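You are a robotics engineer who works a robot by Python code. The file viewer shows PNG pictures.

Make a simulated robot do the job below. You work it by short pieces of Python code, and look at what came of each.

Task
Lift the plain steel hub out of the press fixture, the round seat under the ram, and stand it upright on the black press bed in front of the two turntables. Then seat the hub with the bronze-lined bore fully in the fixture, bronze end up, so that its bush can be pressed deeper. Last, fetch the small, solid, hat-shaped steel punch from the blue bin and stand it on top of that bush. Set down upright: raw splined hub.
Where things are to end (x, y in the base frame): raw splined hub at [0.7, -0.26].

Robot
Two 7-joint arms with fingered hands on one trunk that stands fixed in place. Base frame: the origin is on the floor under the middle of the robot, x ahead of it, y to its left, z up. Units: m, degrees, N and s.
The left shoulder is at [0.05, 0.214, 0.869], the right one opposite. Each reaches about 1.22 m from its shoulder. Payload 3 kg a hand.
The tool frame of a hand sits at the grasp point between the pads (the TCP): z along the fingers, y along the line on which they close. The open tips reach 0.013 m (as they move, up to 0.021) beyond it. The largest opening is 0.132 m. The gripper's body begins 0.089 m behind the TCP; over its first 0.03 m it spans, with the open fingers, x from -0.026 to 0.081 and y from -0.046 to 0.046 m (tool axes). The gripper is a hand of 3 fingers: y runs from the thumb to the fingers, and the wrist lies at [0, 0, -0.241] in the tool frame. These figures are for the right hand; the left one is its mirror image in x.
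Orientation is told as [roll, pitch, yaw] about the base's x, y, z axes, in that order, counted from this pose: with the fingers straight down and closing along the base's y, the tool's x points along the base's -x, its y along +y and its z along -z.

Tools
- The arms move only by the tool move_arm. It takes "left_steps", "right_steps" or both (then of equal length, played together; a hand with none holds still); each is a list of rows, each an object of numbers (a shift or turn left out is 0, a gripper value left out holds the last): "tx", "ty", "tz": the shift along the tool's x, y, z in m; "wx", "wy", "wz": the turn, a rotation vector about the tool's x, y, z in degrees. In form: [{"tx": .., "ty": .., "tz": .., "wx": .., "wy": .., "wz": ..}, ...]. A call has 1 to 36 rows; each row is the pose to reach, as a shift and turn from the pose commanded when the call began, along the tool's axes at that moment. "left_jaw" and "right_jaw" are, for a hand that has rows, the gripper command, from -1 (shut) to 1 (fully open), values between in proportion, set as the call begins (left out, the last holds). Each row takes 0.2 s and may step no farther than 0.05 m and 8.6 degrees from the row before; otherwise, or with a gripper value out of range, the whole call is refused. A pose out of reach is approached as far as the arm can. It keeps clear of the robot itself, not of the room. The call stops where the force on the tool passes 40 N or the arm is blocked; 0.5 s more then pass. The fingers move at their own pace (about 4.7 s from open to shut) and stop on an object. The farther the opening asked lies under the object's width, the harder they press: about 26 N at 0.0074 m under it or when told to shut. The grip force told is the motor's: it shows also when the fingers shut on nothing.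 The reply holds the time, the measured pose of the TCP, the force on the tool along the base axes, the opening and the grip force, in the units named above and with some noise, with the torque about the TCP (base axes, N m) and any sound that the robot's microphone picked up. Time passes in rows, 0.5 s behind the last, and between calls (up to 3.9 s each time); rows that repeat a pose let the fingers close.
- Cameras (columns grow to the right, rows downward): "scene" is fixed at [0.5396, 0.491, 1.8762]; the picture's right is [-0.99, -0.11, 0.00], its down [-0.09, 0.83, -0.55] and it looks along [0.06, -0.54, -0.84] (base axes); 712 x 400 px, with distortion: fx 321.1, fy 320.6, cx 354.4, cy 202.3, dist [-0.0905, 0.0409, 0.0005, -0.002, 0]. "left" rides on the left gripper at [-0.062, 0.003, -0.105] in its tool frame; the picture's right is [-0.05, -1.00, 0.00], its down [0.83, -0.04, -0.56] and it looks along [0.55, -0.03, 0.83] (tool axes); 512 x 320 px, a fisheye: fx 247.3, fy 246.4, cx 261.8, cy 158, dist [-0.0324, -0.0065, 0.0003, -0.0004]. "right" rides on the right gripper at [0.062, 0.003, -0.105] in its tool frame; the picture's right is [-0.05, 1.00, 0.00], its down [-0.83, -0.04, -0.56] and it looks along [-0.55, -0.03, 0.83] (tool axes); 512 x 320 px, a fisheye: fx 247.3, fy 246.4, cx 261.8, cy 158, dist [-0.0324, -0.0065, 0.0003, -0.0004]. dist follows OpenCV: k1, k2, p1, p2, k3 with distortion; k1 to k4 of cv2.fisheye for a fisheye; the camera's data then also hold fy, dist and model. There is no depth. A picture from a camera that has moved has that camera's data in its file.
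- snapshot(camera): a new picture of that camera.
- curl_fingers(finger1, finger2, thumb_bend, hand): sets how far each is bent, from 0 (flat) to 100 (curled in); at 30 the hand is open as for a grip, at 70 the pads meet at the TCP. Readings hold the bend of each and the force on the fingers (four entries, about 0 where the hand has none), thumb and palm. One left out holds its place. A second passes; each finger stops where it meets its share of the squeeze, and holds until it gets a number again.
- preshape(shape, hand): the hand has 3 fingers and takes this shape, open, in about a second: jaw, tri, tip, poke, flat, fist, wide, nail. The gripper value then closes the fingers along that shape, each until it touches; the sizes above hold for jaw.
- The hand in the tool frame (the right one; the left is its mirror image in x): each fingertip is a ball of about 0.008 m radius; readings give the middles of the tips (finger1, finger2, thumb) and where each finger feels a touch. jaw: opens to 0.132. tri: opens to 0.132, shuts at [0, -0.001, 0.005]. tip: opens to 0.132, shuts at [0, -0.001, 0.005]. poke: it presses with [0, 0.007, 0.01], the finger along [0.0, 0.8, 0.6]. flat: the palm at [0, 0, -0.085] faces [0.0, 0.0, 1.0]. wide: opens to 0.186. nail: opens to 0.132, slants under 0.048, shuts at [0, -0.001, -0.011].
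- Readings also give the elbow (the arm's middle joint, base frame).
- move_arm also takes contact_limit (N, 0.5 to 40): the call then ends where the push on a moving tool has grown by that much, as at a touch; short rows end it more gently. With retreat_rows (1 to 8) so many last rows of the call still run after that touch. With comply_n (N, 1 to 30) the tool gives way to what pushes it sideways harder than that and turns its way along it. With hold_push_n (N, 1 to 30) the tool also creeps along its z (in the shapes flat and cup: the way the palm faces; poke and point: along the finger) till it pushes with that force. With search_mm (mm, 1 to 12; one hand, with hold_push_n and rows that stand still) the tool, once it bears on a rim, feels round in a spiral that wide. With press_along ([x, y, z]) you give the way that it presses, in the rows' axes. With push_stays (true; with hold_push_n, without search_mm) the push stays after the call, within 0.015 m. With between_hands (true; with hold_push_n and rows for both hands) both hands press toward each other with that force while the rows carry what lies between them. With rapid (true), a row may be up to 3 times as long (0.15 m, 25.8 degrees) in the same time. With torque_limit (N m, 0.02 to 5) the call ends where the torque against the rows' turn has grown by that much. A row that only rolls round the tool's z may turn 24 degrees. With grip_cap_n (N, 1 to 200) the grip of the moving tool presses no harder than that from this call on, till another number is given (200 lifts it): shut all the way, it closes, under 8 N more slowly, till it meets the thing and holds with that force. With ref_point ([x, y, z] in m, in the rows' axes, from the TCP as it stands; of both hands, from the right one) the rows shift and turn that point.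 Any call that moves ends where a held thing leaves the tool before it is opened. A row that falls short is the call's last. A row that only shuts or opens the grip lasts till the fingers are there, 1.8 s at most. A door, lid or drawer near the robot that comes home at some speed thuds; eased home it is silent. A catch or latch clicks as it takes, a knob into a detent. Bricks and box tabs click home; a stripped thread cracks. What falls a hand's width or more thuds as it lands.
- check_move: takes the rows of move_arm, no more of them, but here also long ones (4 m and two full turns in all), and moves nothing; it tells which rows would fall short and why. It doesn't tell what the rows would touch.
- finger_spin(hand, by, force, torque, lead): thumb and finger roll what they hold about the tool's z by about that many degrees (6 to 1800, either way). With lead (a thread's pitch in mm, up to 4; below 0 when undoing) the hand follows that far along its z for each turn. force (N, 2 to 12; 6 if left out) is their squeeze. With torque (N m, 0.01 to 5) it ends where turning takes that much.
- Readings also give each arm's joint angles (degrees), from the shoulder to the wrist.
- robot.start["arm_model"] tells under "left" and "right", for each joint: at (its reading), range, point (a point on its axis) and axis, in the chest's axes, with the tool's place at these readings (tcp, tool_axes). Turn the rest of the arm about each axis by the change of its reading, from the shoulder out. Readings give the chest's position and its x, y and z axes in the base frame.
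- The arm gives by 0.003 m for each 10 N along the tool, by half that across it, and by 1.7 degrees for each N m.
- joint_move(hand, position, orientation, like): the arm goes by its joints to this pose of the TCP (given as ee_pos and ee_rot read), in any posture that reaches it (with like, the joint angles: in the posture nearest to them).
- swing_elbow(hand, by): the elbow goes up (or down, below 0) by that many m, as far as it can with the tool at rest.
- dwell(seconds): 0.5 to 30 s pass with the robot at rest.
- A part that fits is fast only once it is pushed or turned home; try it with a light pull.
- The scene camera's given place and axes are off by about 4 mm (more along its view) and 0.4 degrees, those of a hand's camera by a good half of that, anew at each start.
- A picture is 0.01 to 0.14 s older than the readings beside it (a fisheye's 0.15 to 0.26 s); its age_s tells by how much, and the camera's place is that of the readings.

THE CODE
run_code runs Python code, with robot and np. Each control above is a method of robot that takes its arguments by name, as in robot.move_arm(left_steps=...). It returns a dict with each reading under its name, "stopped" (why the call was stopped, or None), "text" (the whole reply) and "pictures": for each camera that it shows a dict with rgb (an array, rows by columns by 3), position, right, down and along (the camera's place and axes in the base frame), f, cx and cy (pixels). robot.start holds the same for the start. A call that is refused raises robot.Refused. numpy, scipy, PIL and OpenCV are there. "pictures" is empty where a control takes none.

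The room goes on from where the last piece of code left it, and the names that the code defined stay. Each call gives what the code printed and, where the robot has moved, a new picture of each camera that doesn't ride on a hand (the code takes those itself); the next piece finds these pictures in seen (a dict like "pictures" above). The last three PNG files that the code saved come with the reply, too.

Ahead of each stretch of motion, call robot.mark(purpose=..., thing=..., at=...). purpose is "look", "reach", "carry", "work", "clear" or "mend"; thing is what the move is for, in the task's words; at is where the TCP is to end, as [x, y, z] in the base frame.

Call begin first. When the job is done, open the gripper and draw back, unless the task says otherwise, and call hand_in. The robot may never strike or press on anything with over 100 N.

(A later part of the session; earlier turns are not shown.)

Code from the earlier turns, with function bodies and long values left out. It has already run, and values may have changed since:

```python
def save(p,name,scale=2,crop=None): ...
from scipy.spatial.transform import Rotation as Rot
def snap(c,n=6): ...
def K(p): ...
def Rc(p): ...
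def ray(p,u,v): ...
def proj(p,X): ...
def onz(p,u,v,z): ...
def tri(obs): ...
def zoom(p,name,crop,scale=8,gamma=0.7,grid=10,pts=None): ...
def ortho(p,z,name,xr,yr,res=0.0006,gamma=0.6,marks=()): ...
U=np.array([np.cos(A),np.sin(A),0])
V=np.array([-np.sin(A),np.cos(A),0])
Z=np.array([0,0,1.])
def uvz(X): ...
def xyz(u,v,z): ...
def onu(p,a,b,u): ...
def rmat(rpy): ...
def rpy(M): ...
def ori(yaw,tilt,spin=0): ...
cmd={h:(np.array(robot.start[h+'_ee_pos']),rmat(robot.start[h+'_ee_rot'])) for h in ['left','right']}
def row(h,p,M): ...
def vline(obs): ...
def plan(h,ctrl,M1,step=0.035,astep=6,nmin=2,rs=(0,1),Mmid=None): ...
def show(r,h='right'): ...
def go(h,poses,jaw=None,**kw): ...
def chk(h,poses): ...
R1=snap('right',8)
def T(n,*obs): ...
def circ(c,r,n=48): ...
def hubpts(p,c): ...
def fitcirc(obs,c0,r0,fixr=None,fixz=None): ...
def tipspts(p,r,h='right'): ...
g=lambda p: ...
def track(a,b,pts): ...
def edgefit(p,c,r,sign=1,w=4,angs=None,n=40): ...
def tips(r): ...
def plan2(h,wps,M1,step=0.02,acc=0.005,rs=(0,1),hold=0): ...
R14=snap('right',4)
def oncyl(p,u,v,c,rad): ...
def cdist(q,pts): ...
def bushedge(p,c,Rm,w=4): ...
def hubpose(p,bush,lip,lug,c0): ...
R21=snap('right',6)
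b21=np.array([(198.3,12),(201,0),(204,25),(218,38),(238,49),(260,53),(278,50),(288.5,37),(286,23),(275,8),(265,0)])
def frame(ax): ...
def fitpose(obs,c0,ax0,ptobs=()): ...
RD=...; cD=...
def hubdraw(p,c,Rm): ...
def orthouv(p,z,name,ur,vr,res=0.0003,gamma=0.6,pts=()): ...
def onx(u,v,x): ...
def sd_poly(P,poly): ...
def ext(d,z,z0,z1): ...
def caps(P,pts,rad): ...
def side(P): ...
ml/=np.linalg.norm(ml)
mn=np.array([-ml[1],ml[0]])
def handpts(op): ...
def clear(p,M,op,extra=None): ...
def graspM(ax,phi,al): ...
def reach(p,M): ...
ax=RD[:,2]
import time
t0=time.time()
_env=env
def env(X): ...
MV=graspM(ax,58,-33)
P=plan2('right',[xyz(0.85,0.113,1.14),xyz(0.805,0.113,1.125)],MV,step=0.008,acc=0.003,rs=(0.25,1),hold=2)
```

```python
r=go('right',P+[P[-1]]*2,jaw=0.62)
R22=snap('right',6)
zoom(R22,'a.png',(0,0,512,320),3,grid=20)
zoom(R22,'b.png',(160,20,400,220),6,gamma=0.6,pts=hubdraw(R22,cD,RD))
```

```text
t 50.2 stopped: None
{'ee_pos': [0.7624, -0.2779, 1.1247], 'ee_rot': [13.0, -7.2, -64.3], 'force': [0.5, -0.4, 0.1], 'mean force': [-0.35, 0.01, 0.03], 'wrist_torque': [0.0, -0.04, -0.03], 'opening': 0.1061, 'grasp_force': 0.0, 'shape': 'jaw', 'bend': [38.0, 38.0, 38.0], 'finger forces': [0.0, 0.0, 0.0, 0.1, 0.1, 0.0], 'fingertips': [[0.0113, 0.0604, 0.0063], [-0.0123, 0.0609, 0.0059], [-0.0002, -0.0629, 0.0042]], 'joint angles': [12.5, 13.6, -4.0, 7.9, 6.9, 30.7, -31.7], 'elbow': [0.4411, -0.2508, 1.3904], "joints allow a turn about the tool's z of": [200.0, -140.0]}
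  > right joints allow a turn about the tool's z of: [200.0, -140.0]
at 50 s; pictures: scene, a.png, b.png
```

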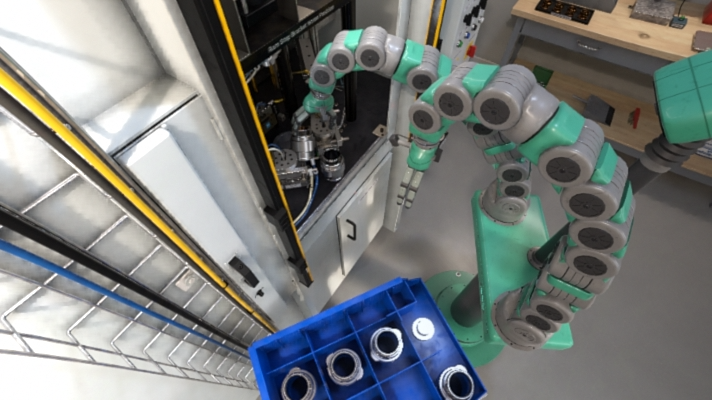

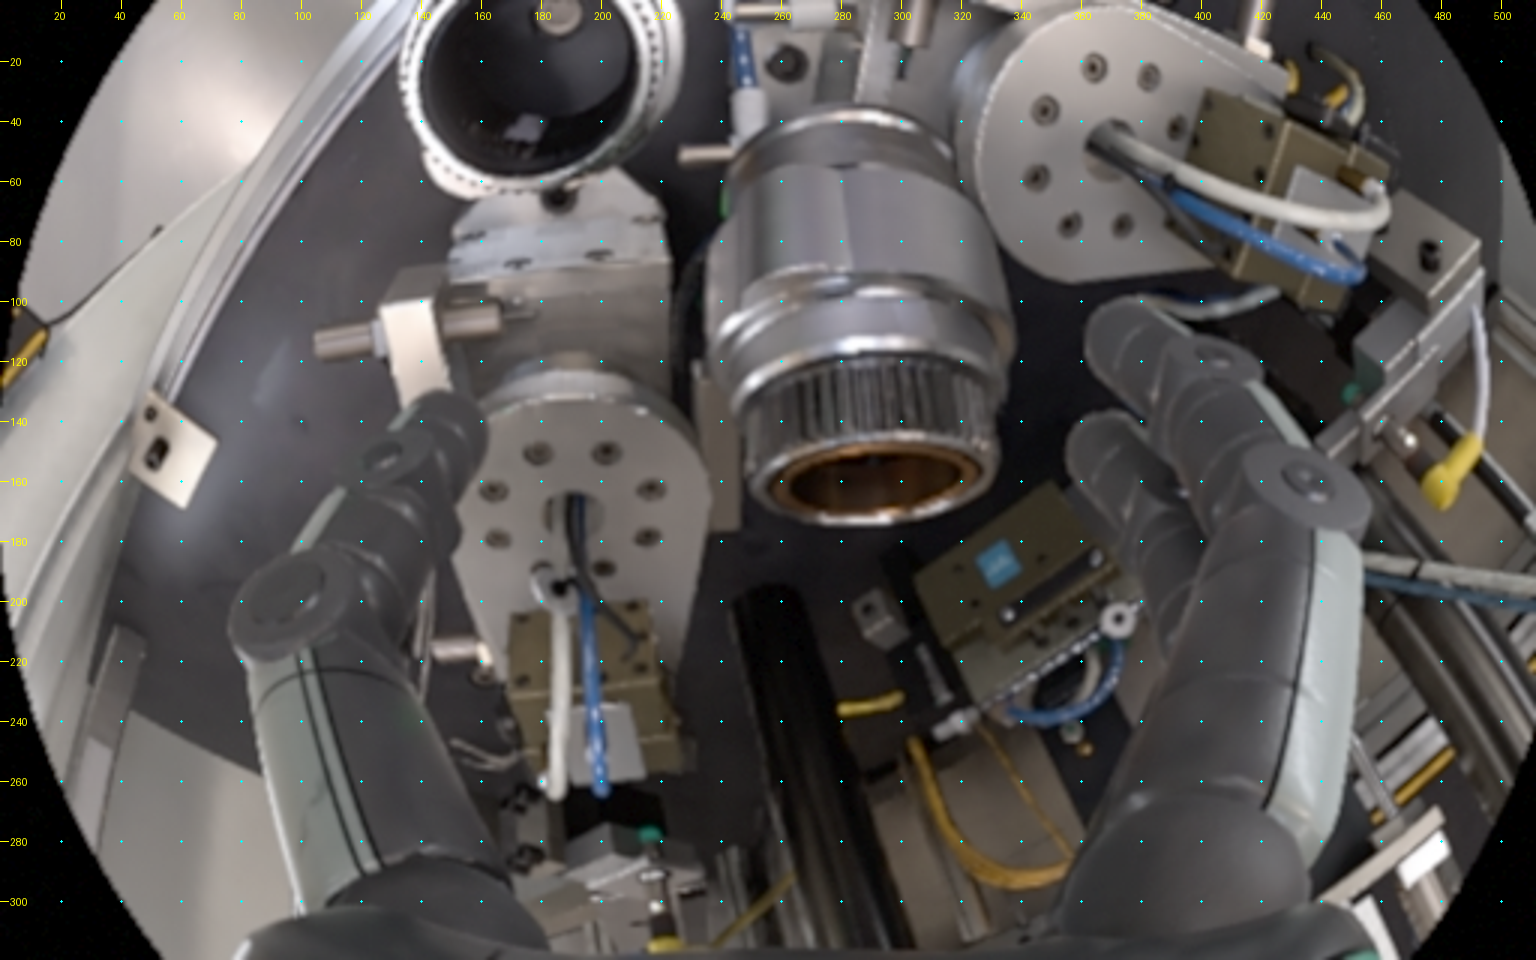

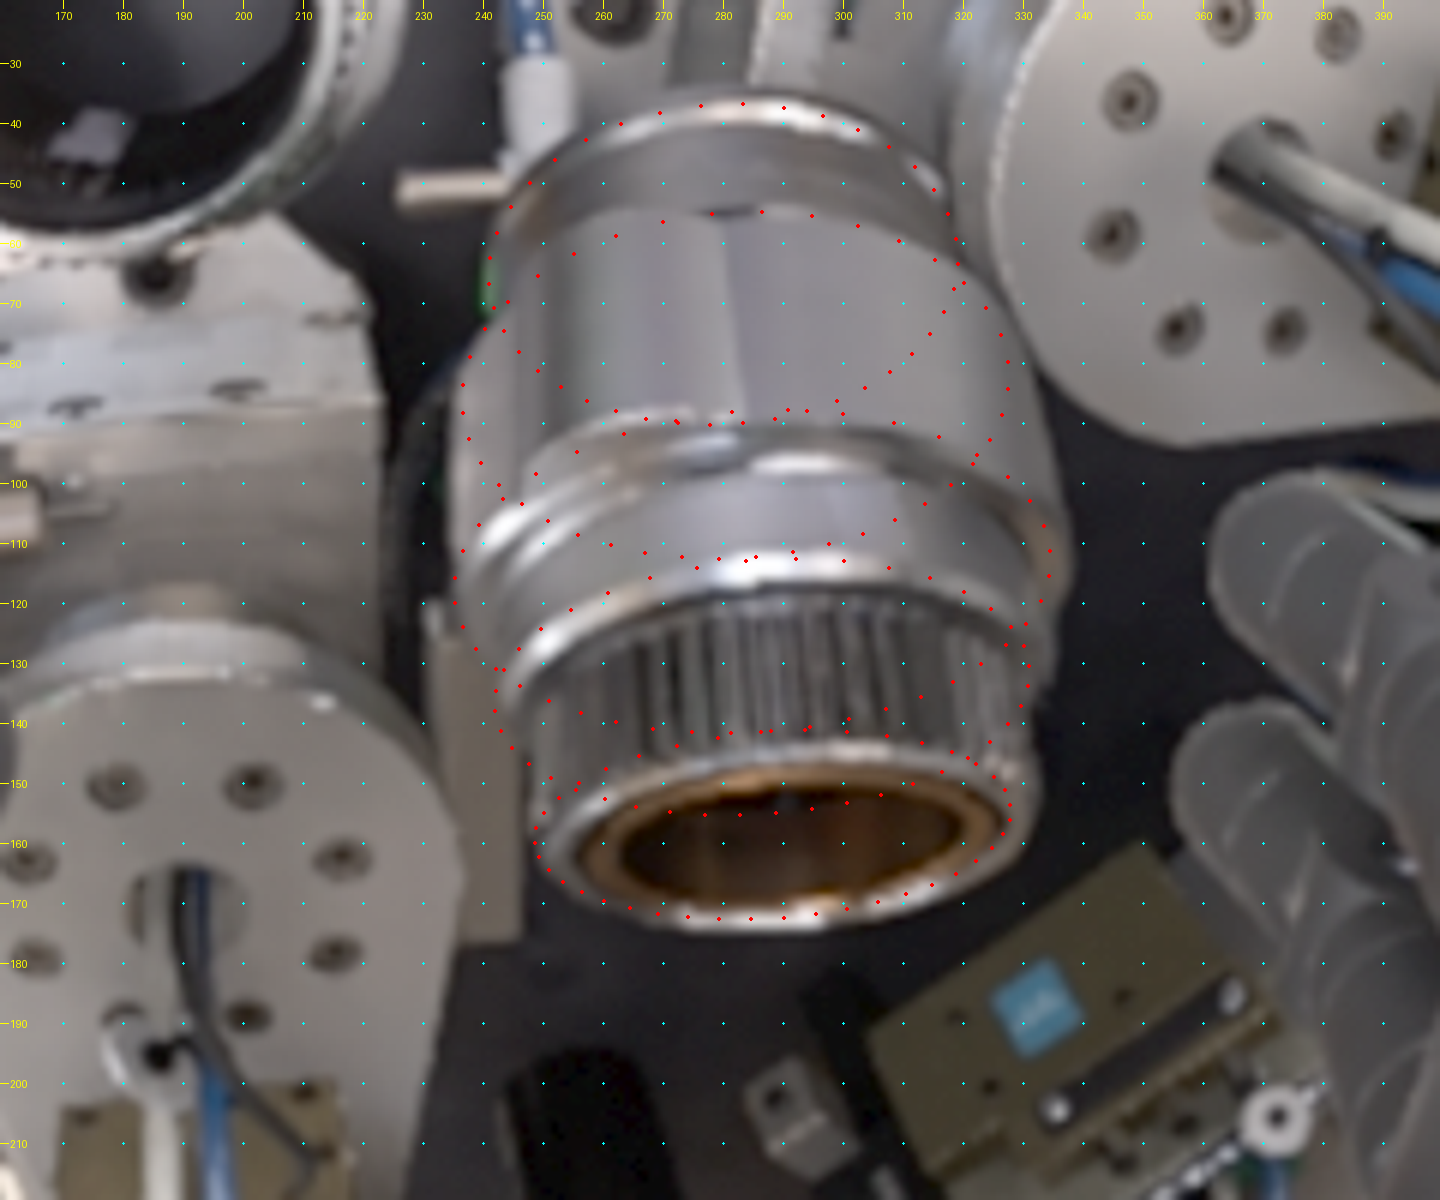

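```python
b22=np.array([(255.7,162),(326,156.5),(288,171.7),(293,146.7),(268,151.5),(314,149),(268,169.7),(312,167)])
t22=np.array([(249,161),(332,156),(286,174.5),(293,143),(263,171.3),(318,167.5)])
l22=np.array([(283,35.3),(264,38.5),(250,46.5),(243.5,56),(302,38.7),(314,47),(319,56)])
bb22=np.array([(290,54),(305,56.5),(318,62.5),(327,71.5)])
cD,RD=fitpose([(R21,0,0.0273,b21),(R22,0,0.0273,b22),(R22,0,0.032,t22),(R22,-0.103,0.04,l22),(R22,-0.074,0.0435,bb22)],cD,RD[:,2]);ax=RD[:,2]
def onhub(p,u,v,rad):
    d=RD.T@ray(p,u,v);o=RD.T@(p['position']-cD);a=d[:2]@d[:2];b=o[:2]@d[:2];cc=o[:2]@o[:2]-rad**2
    X=o+d*(-b-np.sqrt(max(0,b*b-a*cc)))/a; return round(np.degrees(np.arctan2(X@V,X@U))),round(X[2],4)
print('lug corners',onhub(R22,283.5,89,.0435),onhub(R22,280,56,.0435),onhub(R22,246,101,.0435))
orthouv(R22,1.034,'a.png',(0.74,1.0),(-0.06,0.3),pts=[(0.847+0.046*np.cos(a),0.016+0.046*np.sin(a)) for a in np.linspace(0,6.28,30)]+[(0.863+0.046*np.cos(a),0.221+0.046*np.sin(a)) for a in np.linspace(0,6.28,30)])
_env2=env
def env(X):
    d=_env2(X); d.pop('Lblock'); return d
for dep in [0.052,0.058]:
  for phi in [35,40,45,50,55,60]:
    for al in [-30,-36]:
        M=graspM(ax,phi,al);p=cD-dep*ax-0.0045*M[:,2];H=handpts(0.102);d=env(p+H[:,:3]@M.T)
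        print(dep,phi,al,{k:round(float((v-H[:,3]).min())*1000) for k,v in d.items() if (v-H[:,3]).min()<0.02},reach(p,M)[:40] if dep==0.052 else '')
```

```text
top [ 0.8158 -0.3158  1.0819] [0.8686 0.1041 1.0819] axis [ 0.0272 -0.4935  0.8693] [ 0.2557 -0.4229  0.8693] lean 29.6 dir -86.8 foot [0.8407 0.1502 0.9871] rms 0.86
lug corners (153, np.float64(-0.0377)) (153, np.float64(-0.0719)) (-165, np.float64(-0.038))
0.052 35 -30 {'Ldisc': 8, 'Ltail': 4} right hand would fall short: row 1 (row 
0.052 35 -36 {'Ldisc': 8, 'Ltail': 4} right hand would fall short: row 1 (row 
0.052 40 -30 {'Ldisc': 5, 'Ltail': 4} right hand would fall short: row 1 (row 
0.052 40 -36 {'Ldisc': 4, 'Ltail': 3} every row is in reach
0.052 45 -30 {'Ldisc': 3, 'Ltail': 7} every row is in reach
0.052 45 -36 {'Ldisc': 2, 'Ltail': 6} every row is in reach
0.052 50 -30 {'Rdisc': 18, 'Ldisc': 3, 'Ltail': 10} every row is in reach
0.052 50 -36 {'Rdisc': 19, 'Ldisc': 2, 'Ltail': 9} every row is in reach
0.052 55 -30 {'Rdisc': 13, 'Rblock': 19, 'Ldisc': 5, 'Ltail': 13} every row is in reach
0.052 55 -36 {'Rdisc': 14, 'Rblock': 19, 'Ldisc': 4, 'Ltail': 12} every row is in reach
0.052 60 -30 {'Rdisc': 8, 'Rblock': 15, 'Ldisc': 7, 'Ltail': 13} every row is in reach
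0.052 60 -36 {'Rdisc': 10, 'Rblock': 15, 'Ldisc': 6, 'Ltail': 15} every row is in reach
0.058 35 -30 {'Ldisc': 4, 'Ltail': 1} 
0.058 35 -36 {'Ldisc': 4, 'Ltail': 1} 
0.058 40 -30 {'Ldisc': 0, 'Ltail': 2} 
0.058 40 -36 {'Ldisc': 0, 'Ltail': 2} 
0.058 45 -30 {'Ldisc': -3, 'Ltail': 4} 
0.058 45 -36 {'Ldisc': -4, 'Ltail': 4} 
0.058 50 -30 {'Rdisc': 20, 'Ldisc': -2, 'Ltail': 7} 
0.058 50 -36 {'Ldisc': -4, 'Ltail': 7} 
0.058 55 -30 {'Rdisc': 15, 'Rblock': 20, 'Rhous': 18, 'Ldisc': 0, 'Ltail': 8, 'Lhose': 19} 
0.058 55 -36 {'Rdisc': 16, 'Rblock': 20, 'Rhous': 18, 'Ldisc': -1, 'Ltail': 9, 'Lhose': 19} 
0.058 60 -30 {'Rdisc': 10, 'Rblock': 15, 'Rhous': 16, 'Ldisc': 2, 'Ltail': 8, 'Lhose': 17} 
0.058 60 -36 {'Rdisc': 12, 'Rblock': 15, 'Rhous': 16, 'Ldisc': 1, 'Ltail': 9, 'Lhose': 17}
at 50 s; pictures: scene, a.png
```

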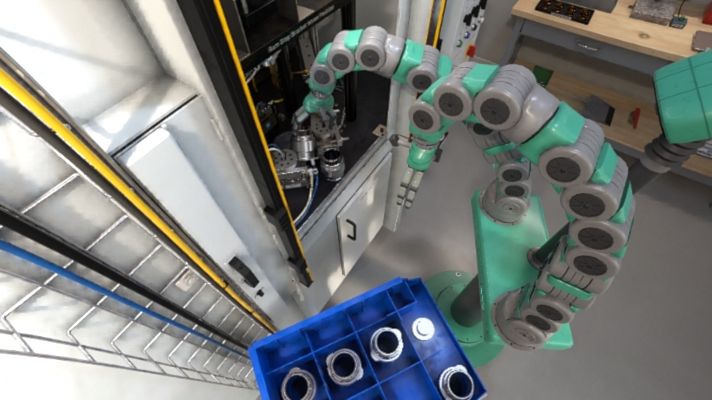

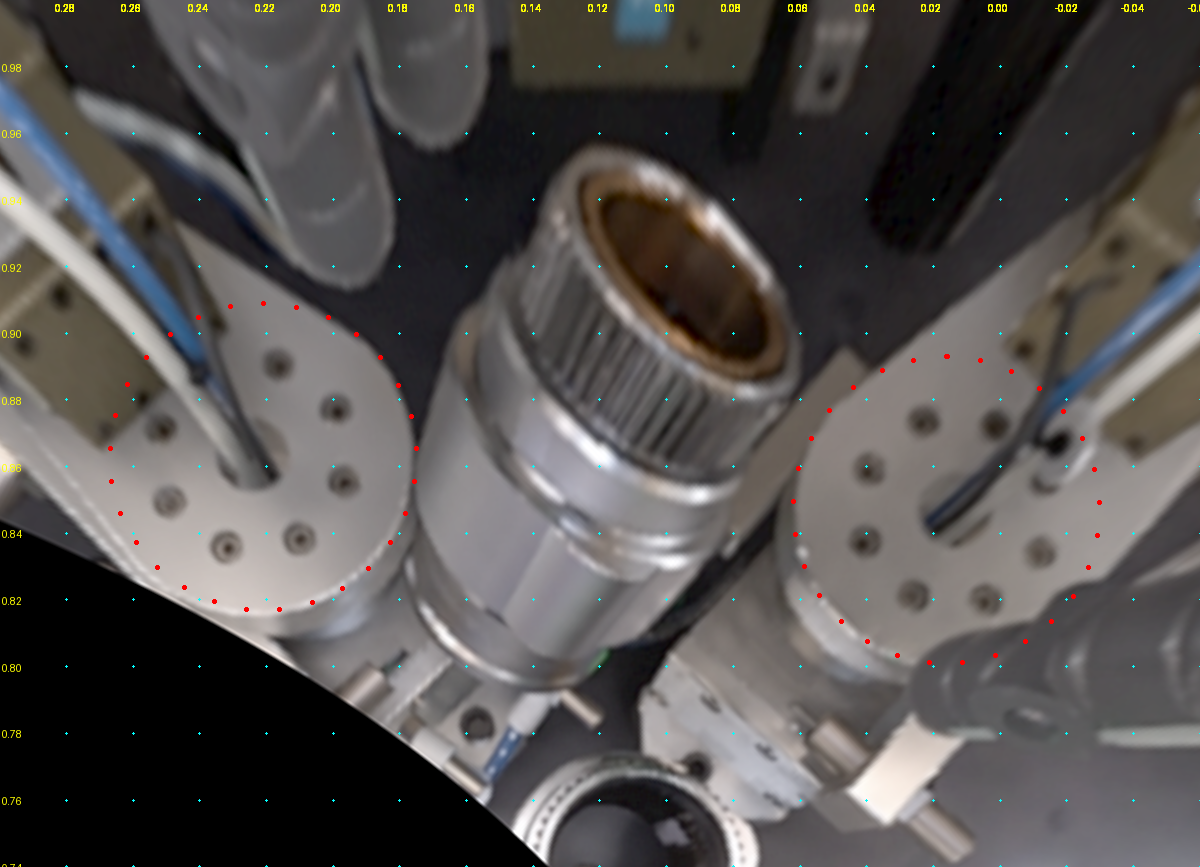

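```python
def hubsd(X,c,Rm):
    Q=(X-c)@Rm;rr=np.hypot(Q[:,0],Q[:,1]);z=Q[:,2]
    return np.minimum.reduce([ext(rr-0.0335,z,-0.02,0),ext(rr-0.0375,z,-0.1,-0.019),ext(rr-0.0435,z,-0.074,-0.036),ext(rr-0.04,z,-0.109,-0.1)])
MD=graspM(ax,61,-32); GD=cD-0.056*ax-0.0045*MD[:,2]+0.001*MD[:,1]
print(GD,uvz(GD),clear(GD,MD,0.10))
up=Z-(Z@MD[:,1])*MD[:,1];up/=np.linalg.norm(up)
H=handpts(0.10)
P=plan2('right',[GD+0.065*up+0.015*MD[:,0],GD+0.03*up],MD,step=0.014,acc=0.004,hold=2)
for p,M in P+[(GD+d*up,MD) for d in [0.02,0.01,0]]: print(clear(p,M,0.10)[:2],round(float((hubsd(p+H[:,:3]@M.T,cD,RD)-H[:,3]).min()),4))
chk('right',P+[(GD,MD)])
```

```text
[ 0.814  -0.2879  1.0378] [0.8538 0.128  1.0378] (0.0038, 'Ldisc', [0.012, 0.059, 0.005])
(0.0224, 'beam') 0.0341
(0.022, 'beam') 0.0319
(0.0232, 'beam') 0.0288
(0.0274, 'beam') 0.026
(0.0346, 'beam') 0.0239
(0.031, 'Lhose') 0.0176
(0.0227, 'Rdisc') 0.0129
(0.0168, 'Rdisc') 0.0097
(0.014, 'Rdisc') 0.0087
(0.014, 'Rdisc') 0.0087
(0.014, 'Rdisc') 0.0087
(0.0112, 'Rdisc') 0.0066
(0.0104, 'Rdisc') 0.0061
(0.0038, 'Ldisc') 0.006
12 every row is in reach
right fingertips at the last pose, as now bent (base frame): [[0.86, -0.248, 1.046], [0.872, -0.269, 1.048], [0.761, -0.318, 1.018]]
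at 50 s; pictures: scene
```

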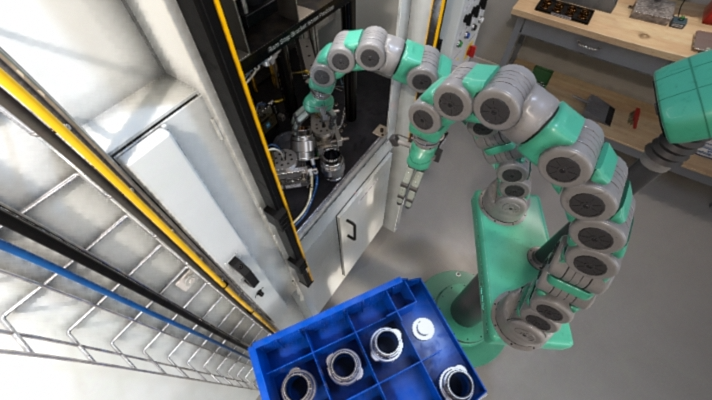

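```python
robot.mark(purpose='mend',thing='hub with the bronze-lined bore',at=GD.tolist())
r=go('right',P,jaw=0.55)
R23=snap('right',6)
zoom(R23,'b.png',(120,20,420,230),5,gamma=0.6,pts=np.vstack([hubdraw(R23,cD,RD),tipspts(R23,r)]))
print(cmd['right'][0],rpy(MD))
```

```text
t 52.5 stopped: None
{'ee_pos': [0.806, -0.2919, 1.0662], 'ee_rot': [14.2, -5.5, -61.8], 'force': [0.3, 0.7, 0.1], 'mean force': [0.16, 0.0, 0.17], 'wrist_torque': [0.0, 0.01, 0.0], 'opening': 0.1008, 'grasp_force': 0.0, 'shape': 'jaw', 'bend': [39.0, 39.0, 40.0], 'finger forces': [0.0, 0.0, 0.0, 0.0, 0.0, 0.0], 'fingertips': [[0.0124, 0.0578, 0.0056], [-0.0118, 0.0578, 0.0062], [-0.0006, -0.0607, 0.0037]], 'joint angles': [12.5, 16.5, -2.9, 6.7, 7.7, 29.7, -35.4], 'elbow': [0.4832, -0.2736, 1.3389], "joints allow a turn about the tool's z of": [210.0, -150.0]}
  > right joints allow a turn about the tool's z of: [210.0, -150.0]
[ 0.8075 -0.2915  1.0669] [ 14.3084  -5.5761 -61.7556]
at 53 s; pictures: scene, b.png
```

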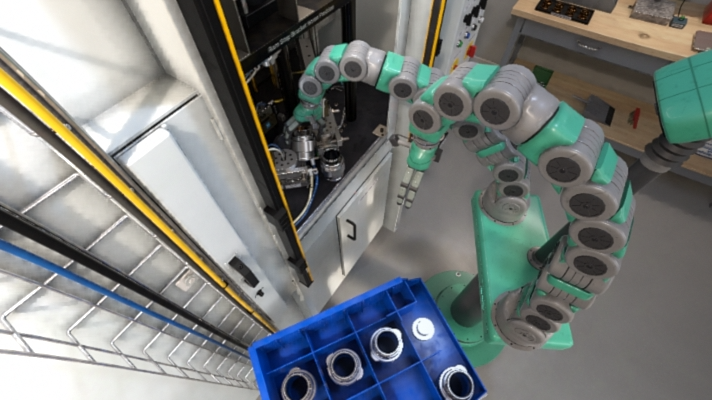

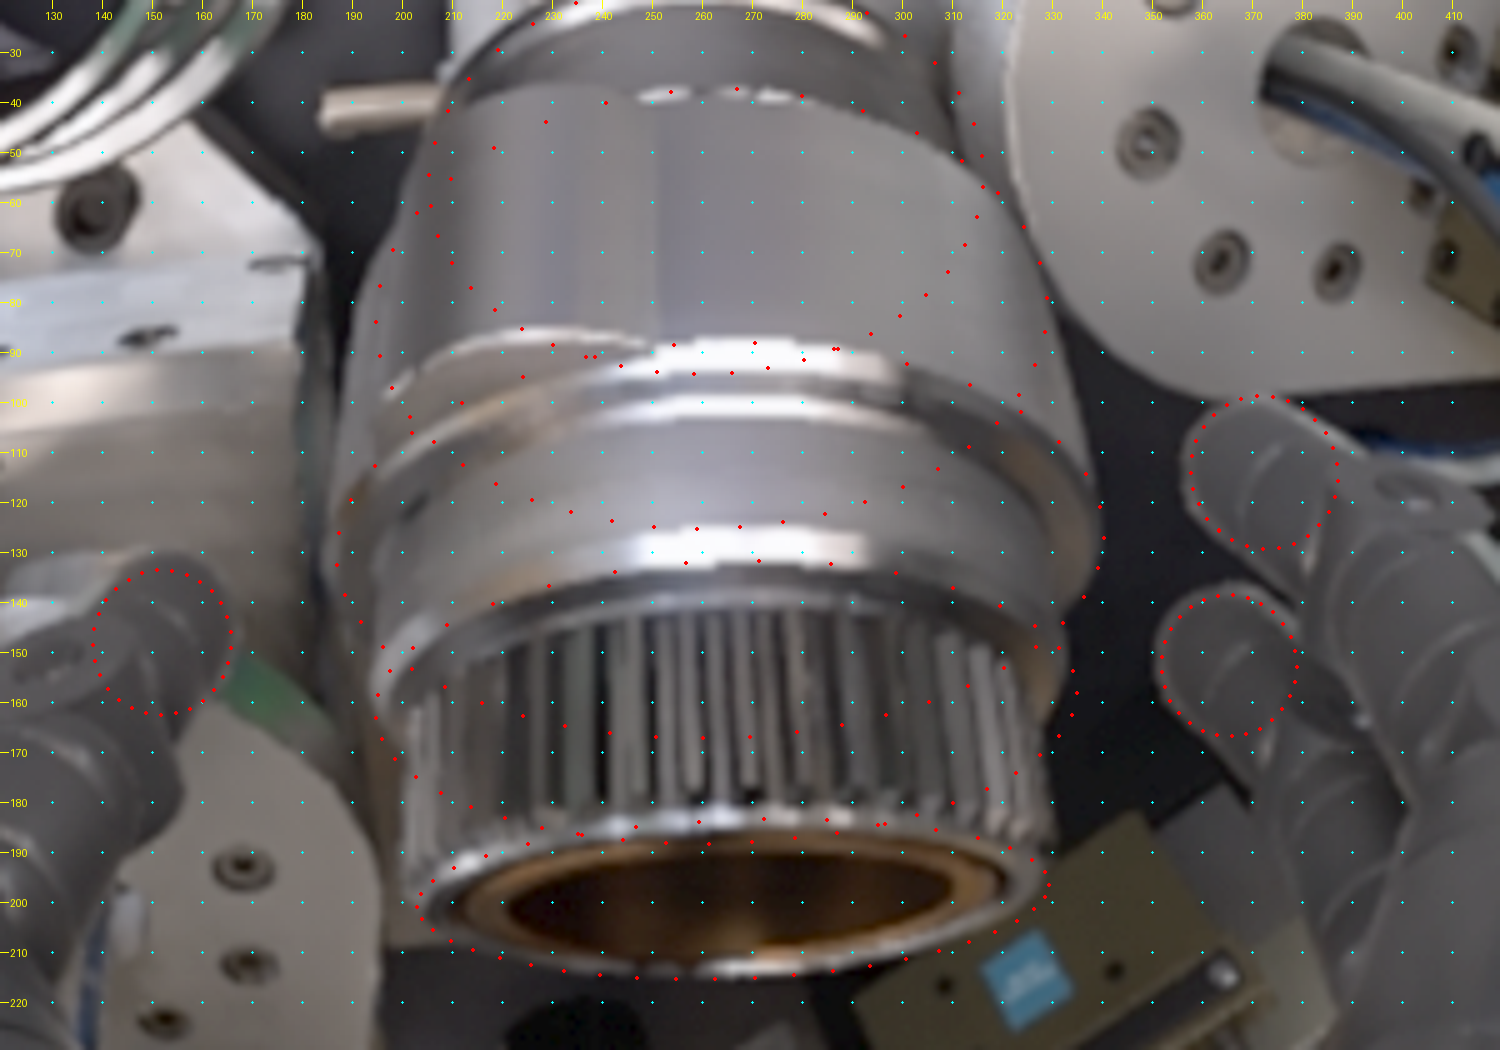

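```python
r=go('right',[(GD+d*up,MD) for d in [0.025,0.02,0.015,0.01,0.005,0.001,0]],contact_limit=4); tips(r)
R24=snap('right',6)
zoom(R24,'a.png',(120,10,420,280),4,gamma=0.6)
if not r['stopped']:
    r=go('right',[(GD,MD)]*8,jaw=-1); tips(r)
    R25=snap('right',6); r25=r
    zoom(R25,'b.png',(120,10,420,280),4,gamma=0.6)
```

```text
t 54.4 stopped: None
{'ee_pos': [0.8129, -0.2874, 1.0381], 'ee_rot': [14.2, -5.5, -61.8], 'force': [-0.1, 0.0, -0.3], 'wrist_torque': [-0.01, 0.01, 0.0], 'opening': 0.1008, 'grasp_force': 0.1, 'shape': 'jaw', 'bend': [39.0, 39.0, 40.0], 'finger forces': [0.1, 0.0, 0.0, 0.1, 0.1, 0.1], 'fingertips': [[0.0124, 0.0578, 0.0056], [-0.0118, 0.0578, 0.0062], [-0.0006, -0.0607, 0.0037]], 'joint angles': [12.2, 16.6, -3.2, 7.8, 7.9, 28.0, -35.4], 'elbow': [0.4881, -0.2716, 1.3311], "joints allow a turn about the tool's z of": [210.0, -150.0]}
  > right joints allow a turn about the tool's z of: [210.0, -150.0]
   tip [0.8737 0.1829 1.0456] touch dir None
   tip [0.8938 0.1696 1.0474] touch dir None
   tip [0.8224 0.0784 1.0198] touch dir None
t 58.0 stopped: None
{'ee_pos': [0.8124, -0.2877, 1.0389], 'ee_rot': [14.7, -5.1, -62.0], 'force': [-0.9, 0.6, 4.1], 'mean force': [0.01, 0.57, 3.19], 'wrist_torque': [0.28, -0.2, -0.02], 'opening': 0.0785, 'grasp_force': 26.1, 'shape': 'jaw', 'bend': [46.0, 45.0, 47.0], 'finger forces': [15.8, 13.1, 0.1, 0.0, 25.2, 0.0], 'fingertips': [[0.012, 0.0474, 0.0049], [-0.0115, 0.0489, 0.0049], [0.0003, -0.0492, 0.0042]], 'touch': [[0.013, 0.0468, 0.0098], [-0.0109, 0.0439, 0.0054], [0.0, -0.0435, 0.005]], 'joint angles': [12.1, 16.5, -2.9, 7.9, 8.2, 27.9, -35.7], 'elbow': [0.4857, -0.2737, 1.3299], "joints allow a turn about the tool's z of": [210.0, -150.0]}
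  > right joints allow a turn about the tool's z of: [210.0, -150.0]
   tip [0.8683 0.1735 1.0451] touch dir [-0.0001  0.0009 -0.005 ]
   tip [0.8884 0.1616 1.0476] touch dir [-0.003  -0.0037 -0.0018]
   tip [0.8273 0.0881 1.0224] touch dir [0.0034 0.0046 0.0007]
at 58 s; pictures: scene, a.png, b.png
```

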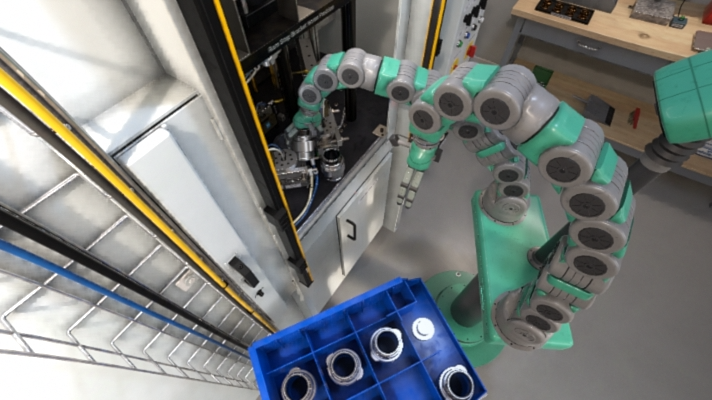

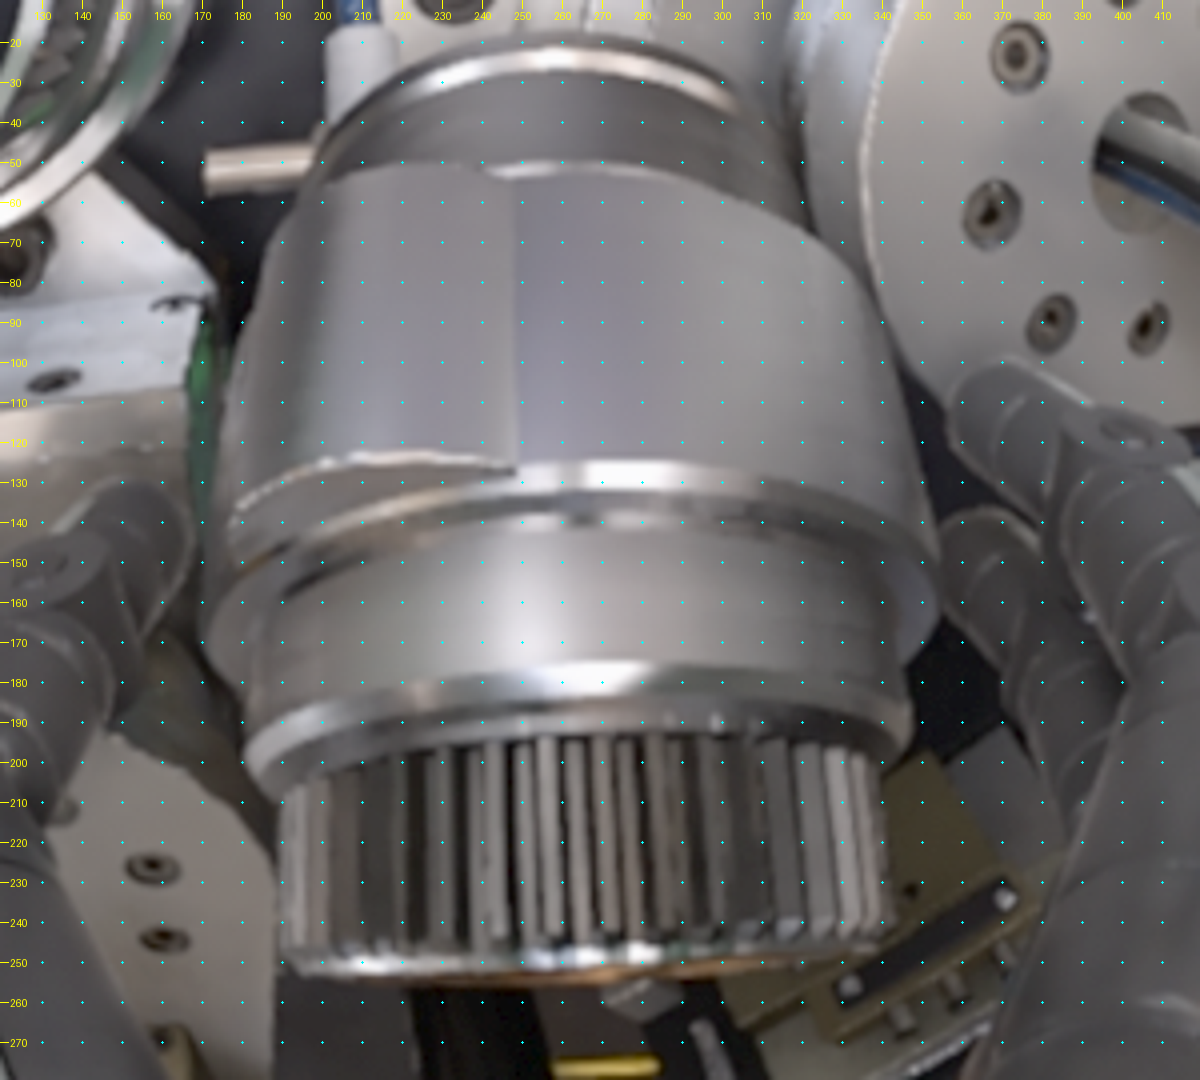

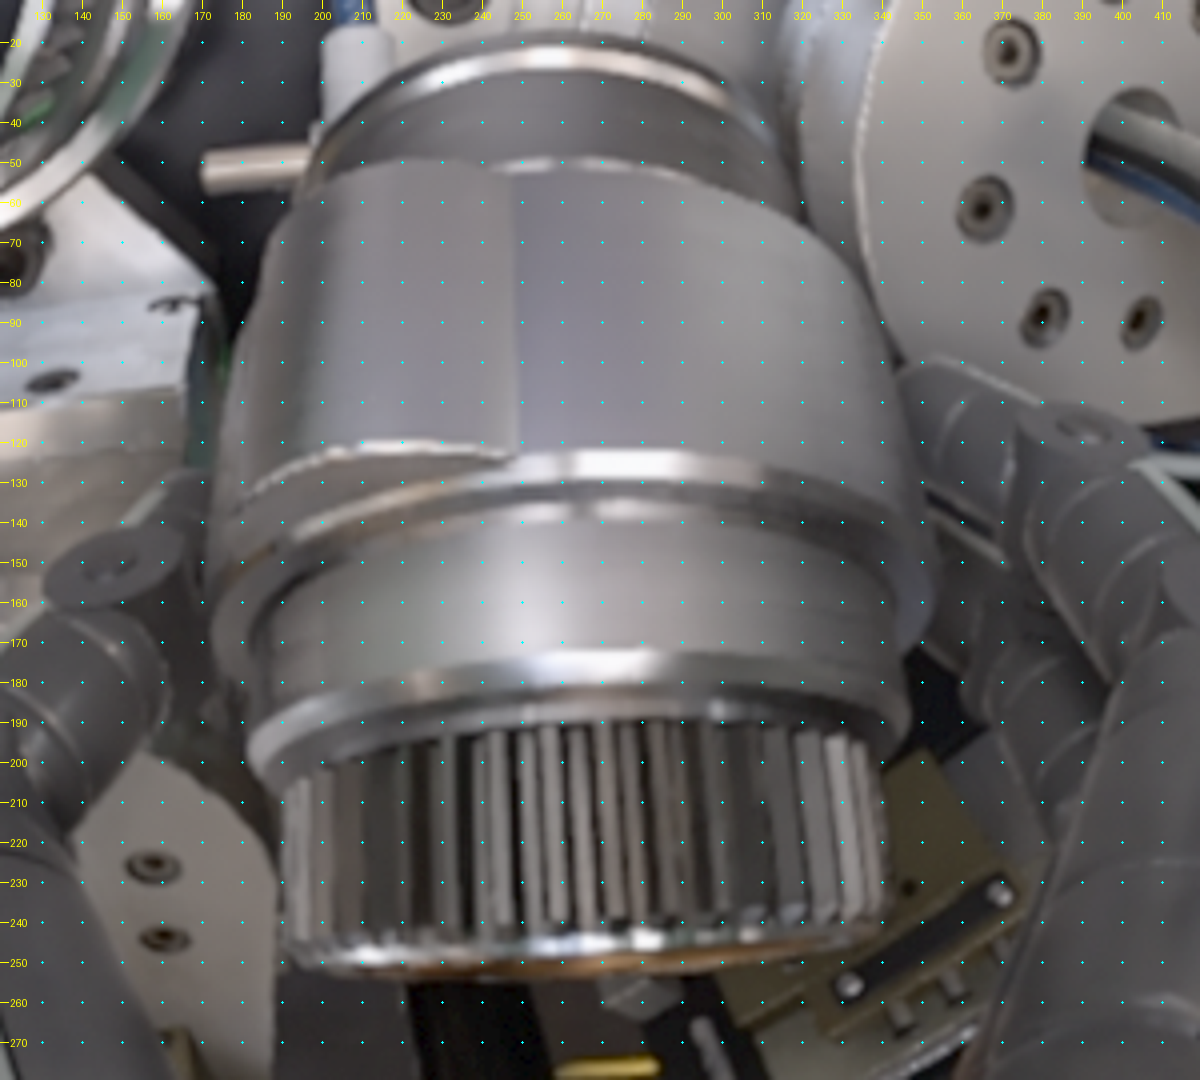

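```python
dl=ax+0.15*U+0.1*Z; dl/=np.linalg.norm(dl)
r=go('right',[(GD+d*dl,MD) for d in [0.002,0.004,0.006,0.008,0.010,0.012,0.014,0.016,0.018,0.018,0.018]]); tips(r)
R26=snap('right',6)
hp=np.float32([[248,124],[182,133],[243,52],[255,241],[281,240],[317,237],[264,190],[205,200],[330,194]])
print(track(R25,R26,hp)-hp)
zoom(R26,'b.png',(120,10,420,280),4,gamma=0.6)
```

```text
t 60.3 stopped: None
{'ee_pos': [0.8157, -0.2905, 1.0448], 'ee_rot': [13.6, -5.0, -61.6], 'force': [0.9, 12.7, -17.2], 'mean force': [0.72, 12.05, -17.68], 'wrist_torque': [0.02, 0.14, 0.02], 'opening': 0.0786, 'grasp_force': 26.0, 'shape': 'jaw', 'bend': [46.0, 46.0, 47.0], 'finger forces': [13.2, 13.6, 0.1, 0.0, 23.6, 0.0], 'fingertips': [[0.012, 0.0474, 0.0049], [-0.0119, 0.0477, 0.0051], [0.0003, -0.0492, 0.0042]], 'touch': [[0.0095, 0.0423, 0.0063], [-0.0111, 0.0429, 0.0049], [-0.0004, -0.043, 0.0046]], 'joint angles': [12.4, 17.2, -3.0, 6.6, 7.7, 29.2, -35.8], 'elbow': [0.4905, -0.2751, 1.3257], "joints allow a turn about the tool's z of": [210.0, -150.0]}
  > right joints allow a turn about the tool's z of: [210.0, -150.0]
   tip [0.8723 0.1727 1.0501] touch dir [-0.0003 -0.0054 -0.0023]
   tip [0.8923 0.1598 1.0521] touch dir [-0.0032 -0.0035 -0.001 ]
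   tip [0.8316 0.0869 1.0292] touch dir [0.0039 0.0048 0.0011]
[[-0.3487 -2.3418]
 [-0.3233 -2.335 ]
 [-3.4215 -1.2327]
 [-0.4468 -3.2905]
 [-0.4724 -3.3733]
 [-1.1702 -2.7506]
 [-0.5018 -2.524 ]
 [-0.3102 -2.4128]
 [-0.8235 -2.9587]]
at 60 s; pictures: scene, b.png
```

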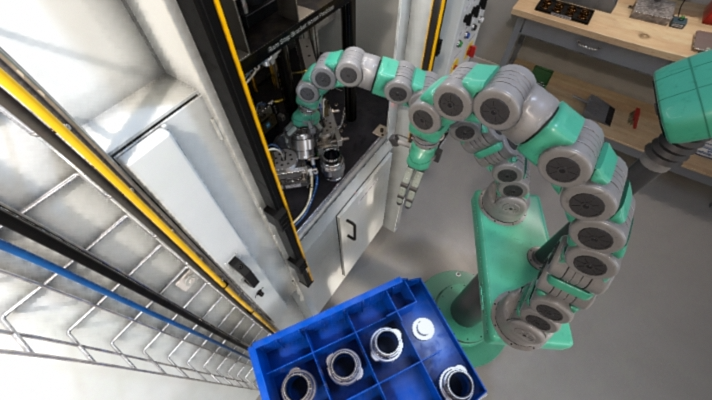

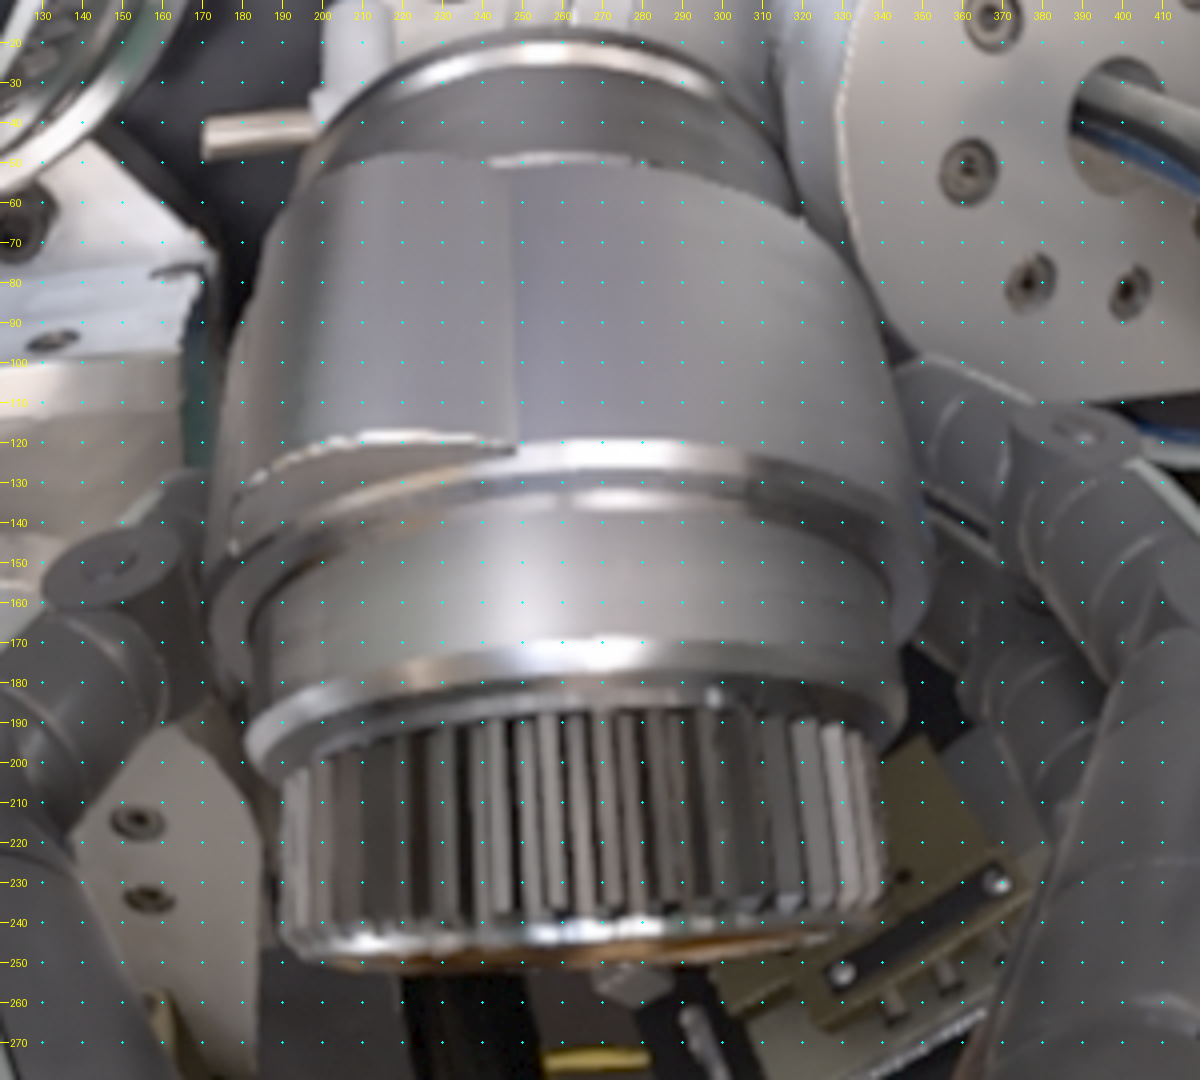

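```python
c_t=MD.T@(cD-0.001*ax-np.array([0.8129,-0.2874,1.0381])); Rh_t=MD.T@RD
def obst():
    o={}
    a=np.linspace(0,2*np.pi,120)
    ring=lambda c,rad,zs:np.array([xyz(c[0]+rad*np.cos(t),c[1]+rad*np.sin(t),z) for t in a for z in zs])
    seg=lambda p,q,zs:np.array([xyz(*(np.array(p)+(np.array(q)-p)*t),z) for t in np.linspace(0,1,40) for z in zs])
    o['Ldisc']=ring((0.863,0.221),0.046,[1.019,1.027,1.035]);o['Rdisc']=ring((0.847,0.016),0.046,[1.019,1.027,1.035])
    o['block']=np.vstack([seg((0.8575,0.0836),(0.9105,0.0361),[1.004,1.012,1.019]),seg((0.8575,0.0836),(0.8465,0.0737),[1.004,1.019])])
    zs=np.arange(0.94,0.987,0.005)
    o['Lhous']=np.vstack([seg((0.847,0.147),(0.795,0.207),zs),seg((0.847,0.147),(0.96,0.27),zs)])
    o['Rhous']=np.vstack([seg((0.826,0.09),(0.775,0.035),zs),seg((0.826,0.09),(0.95,-0.025),zs)])
    o['seat']=np.vstack([ring((0.959,0.104),0.061,[0.957]),ring((0.959,0.104),0.049,[0.965]),ring((0.959,0.104),0.042,[0.965])])
    return o
OB=obst()
def hclear(p,M):
    o={}
    for k,X in OB.items():
        d=hubsd(X,p+M@c_t,M@Rh_t);i=np.argmin(d)
        if d[i]<0.025:o[k]=round(float(d[i])*1000)
    return o
pm=np.array(r['right_ee_pos'])
print(hclear(np.array([0.8129,-0.2874,1.0381]),MD),hclear(pm,rmat(r['right_ee_rot'])))
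for k,X in OB.items():
    d=hubsd(X,pm+MD@c_t,RD);i=np.argmin(d);print(k,uvz(X[i]),'depth',((X[i]-pm-MD@c_t)@RD)[2].round(3))
for n,d in [('ax',ax),('z',Z),('u',U),('ax+z',(ax+Z)/1.93)]:
    print(n,[hclear(pm+s*d,MD) for s in [0.01,0.02,0.03]])
sc5=snap('scene',12);zoom(sc5,'c.png',(272,105,342,175),13)
T('Lh',(R22,287,22),(R14,325,124))
orthouv(R22,0.985,'a.png',(0.74,1.0),(-0.06,0.3))
orthouv(R1,0.985,'b.png',(0.74,1.0),(-0.06,0.3))
```

```text
{'Ldisc': 0, 'Rdisc': 19, 'block': 3, 'Lhous': -2, 'Rhous': 21} {'Ldisc': -1, 'Rdisc': 18, 'block': 4, 'Lhous': 5, 'Rhous': 21}
Ldisc [0.8551 0.1757 1.019 ] depth -0.095
Rdisc [0.8537 0.0615 1.035 ] depth -0.033
block [0.8575 0.0836 1.019 ] depth -0.055
Lhous [0.847 0.147 0.985] depth -0.114
Rhous [0.826 0.09  0.985] depth -0.096
seat [0.9016 0.1245 0.957 ] depth -0.115
ax [{'Ldisc': -4, 'Rdisc': 18, 'block': 4, 'Lhous': 15, 'Rhous': 21}, {'Ldisc': -1, 'Rdisc': 18, 'block': 4, 'Rhous': 22}, {'Ldisc': 2, 'Rdisc': 18, 'block': 10}]
z [{'Ldisc': -4, 'Rdisc': 22, 'block': 9, 'Lhous': 14, 'Rhous': 24}, {'Ldisc': -4, 'block': 13, 'Lhous': 23}, {'Ldisc': -4, 'block': 19}]
u [{'Ldisc': -3, 'Rdisc': 20, 'block': 5, 'Lhous': 8}, {'Ldisc': -3, 'Rdisc': 23, 'block': 8, 'Lhous': 10, 'seat': 20}, {'Ldisc': -2, 'block': 13, 'Lhous': 13, 'seat': 15}]
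ax+z [{'Ldisc': -4, 'Rdisc': 20, 'block': 6, 'Lhous': 15, 'Rhous': 23}, {'Ldisc': -3, 'Rdisc': 22, 'block': 9, 'Lhous': 25}, {'Ldisc': -1, 'Rdisc': 24, 'block': 15}]
Lh [ 0.7957 -0.2293  0.9956] uvz [0.8103 0.1711 0.9956] [[-4.9, 6.1], [7.4, -1.1]]
at 60 s; pictures: c.png, a.png, b.png
```

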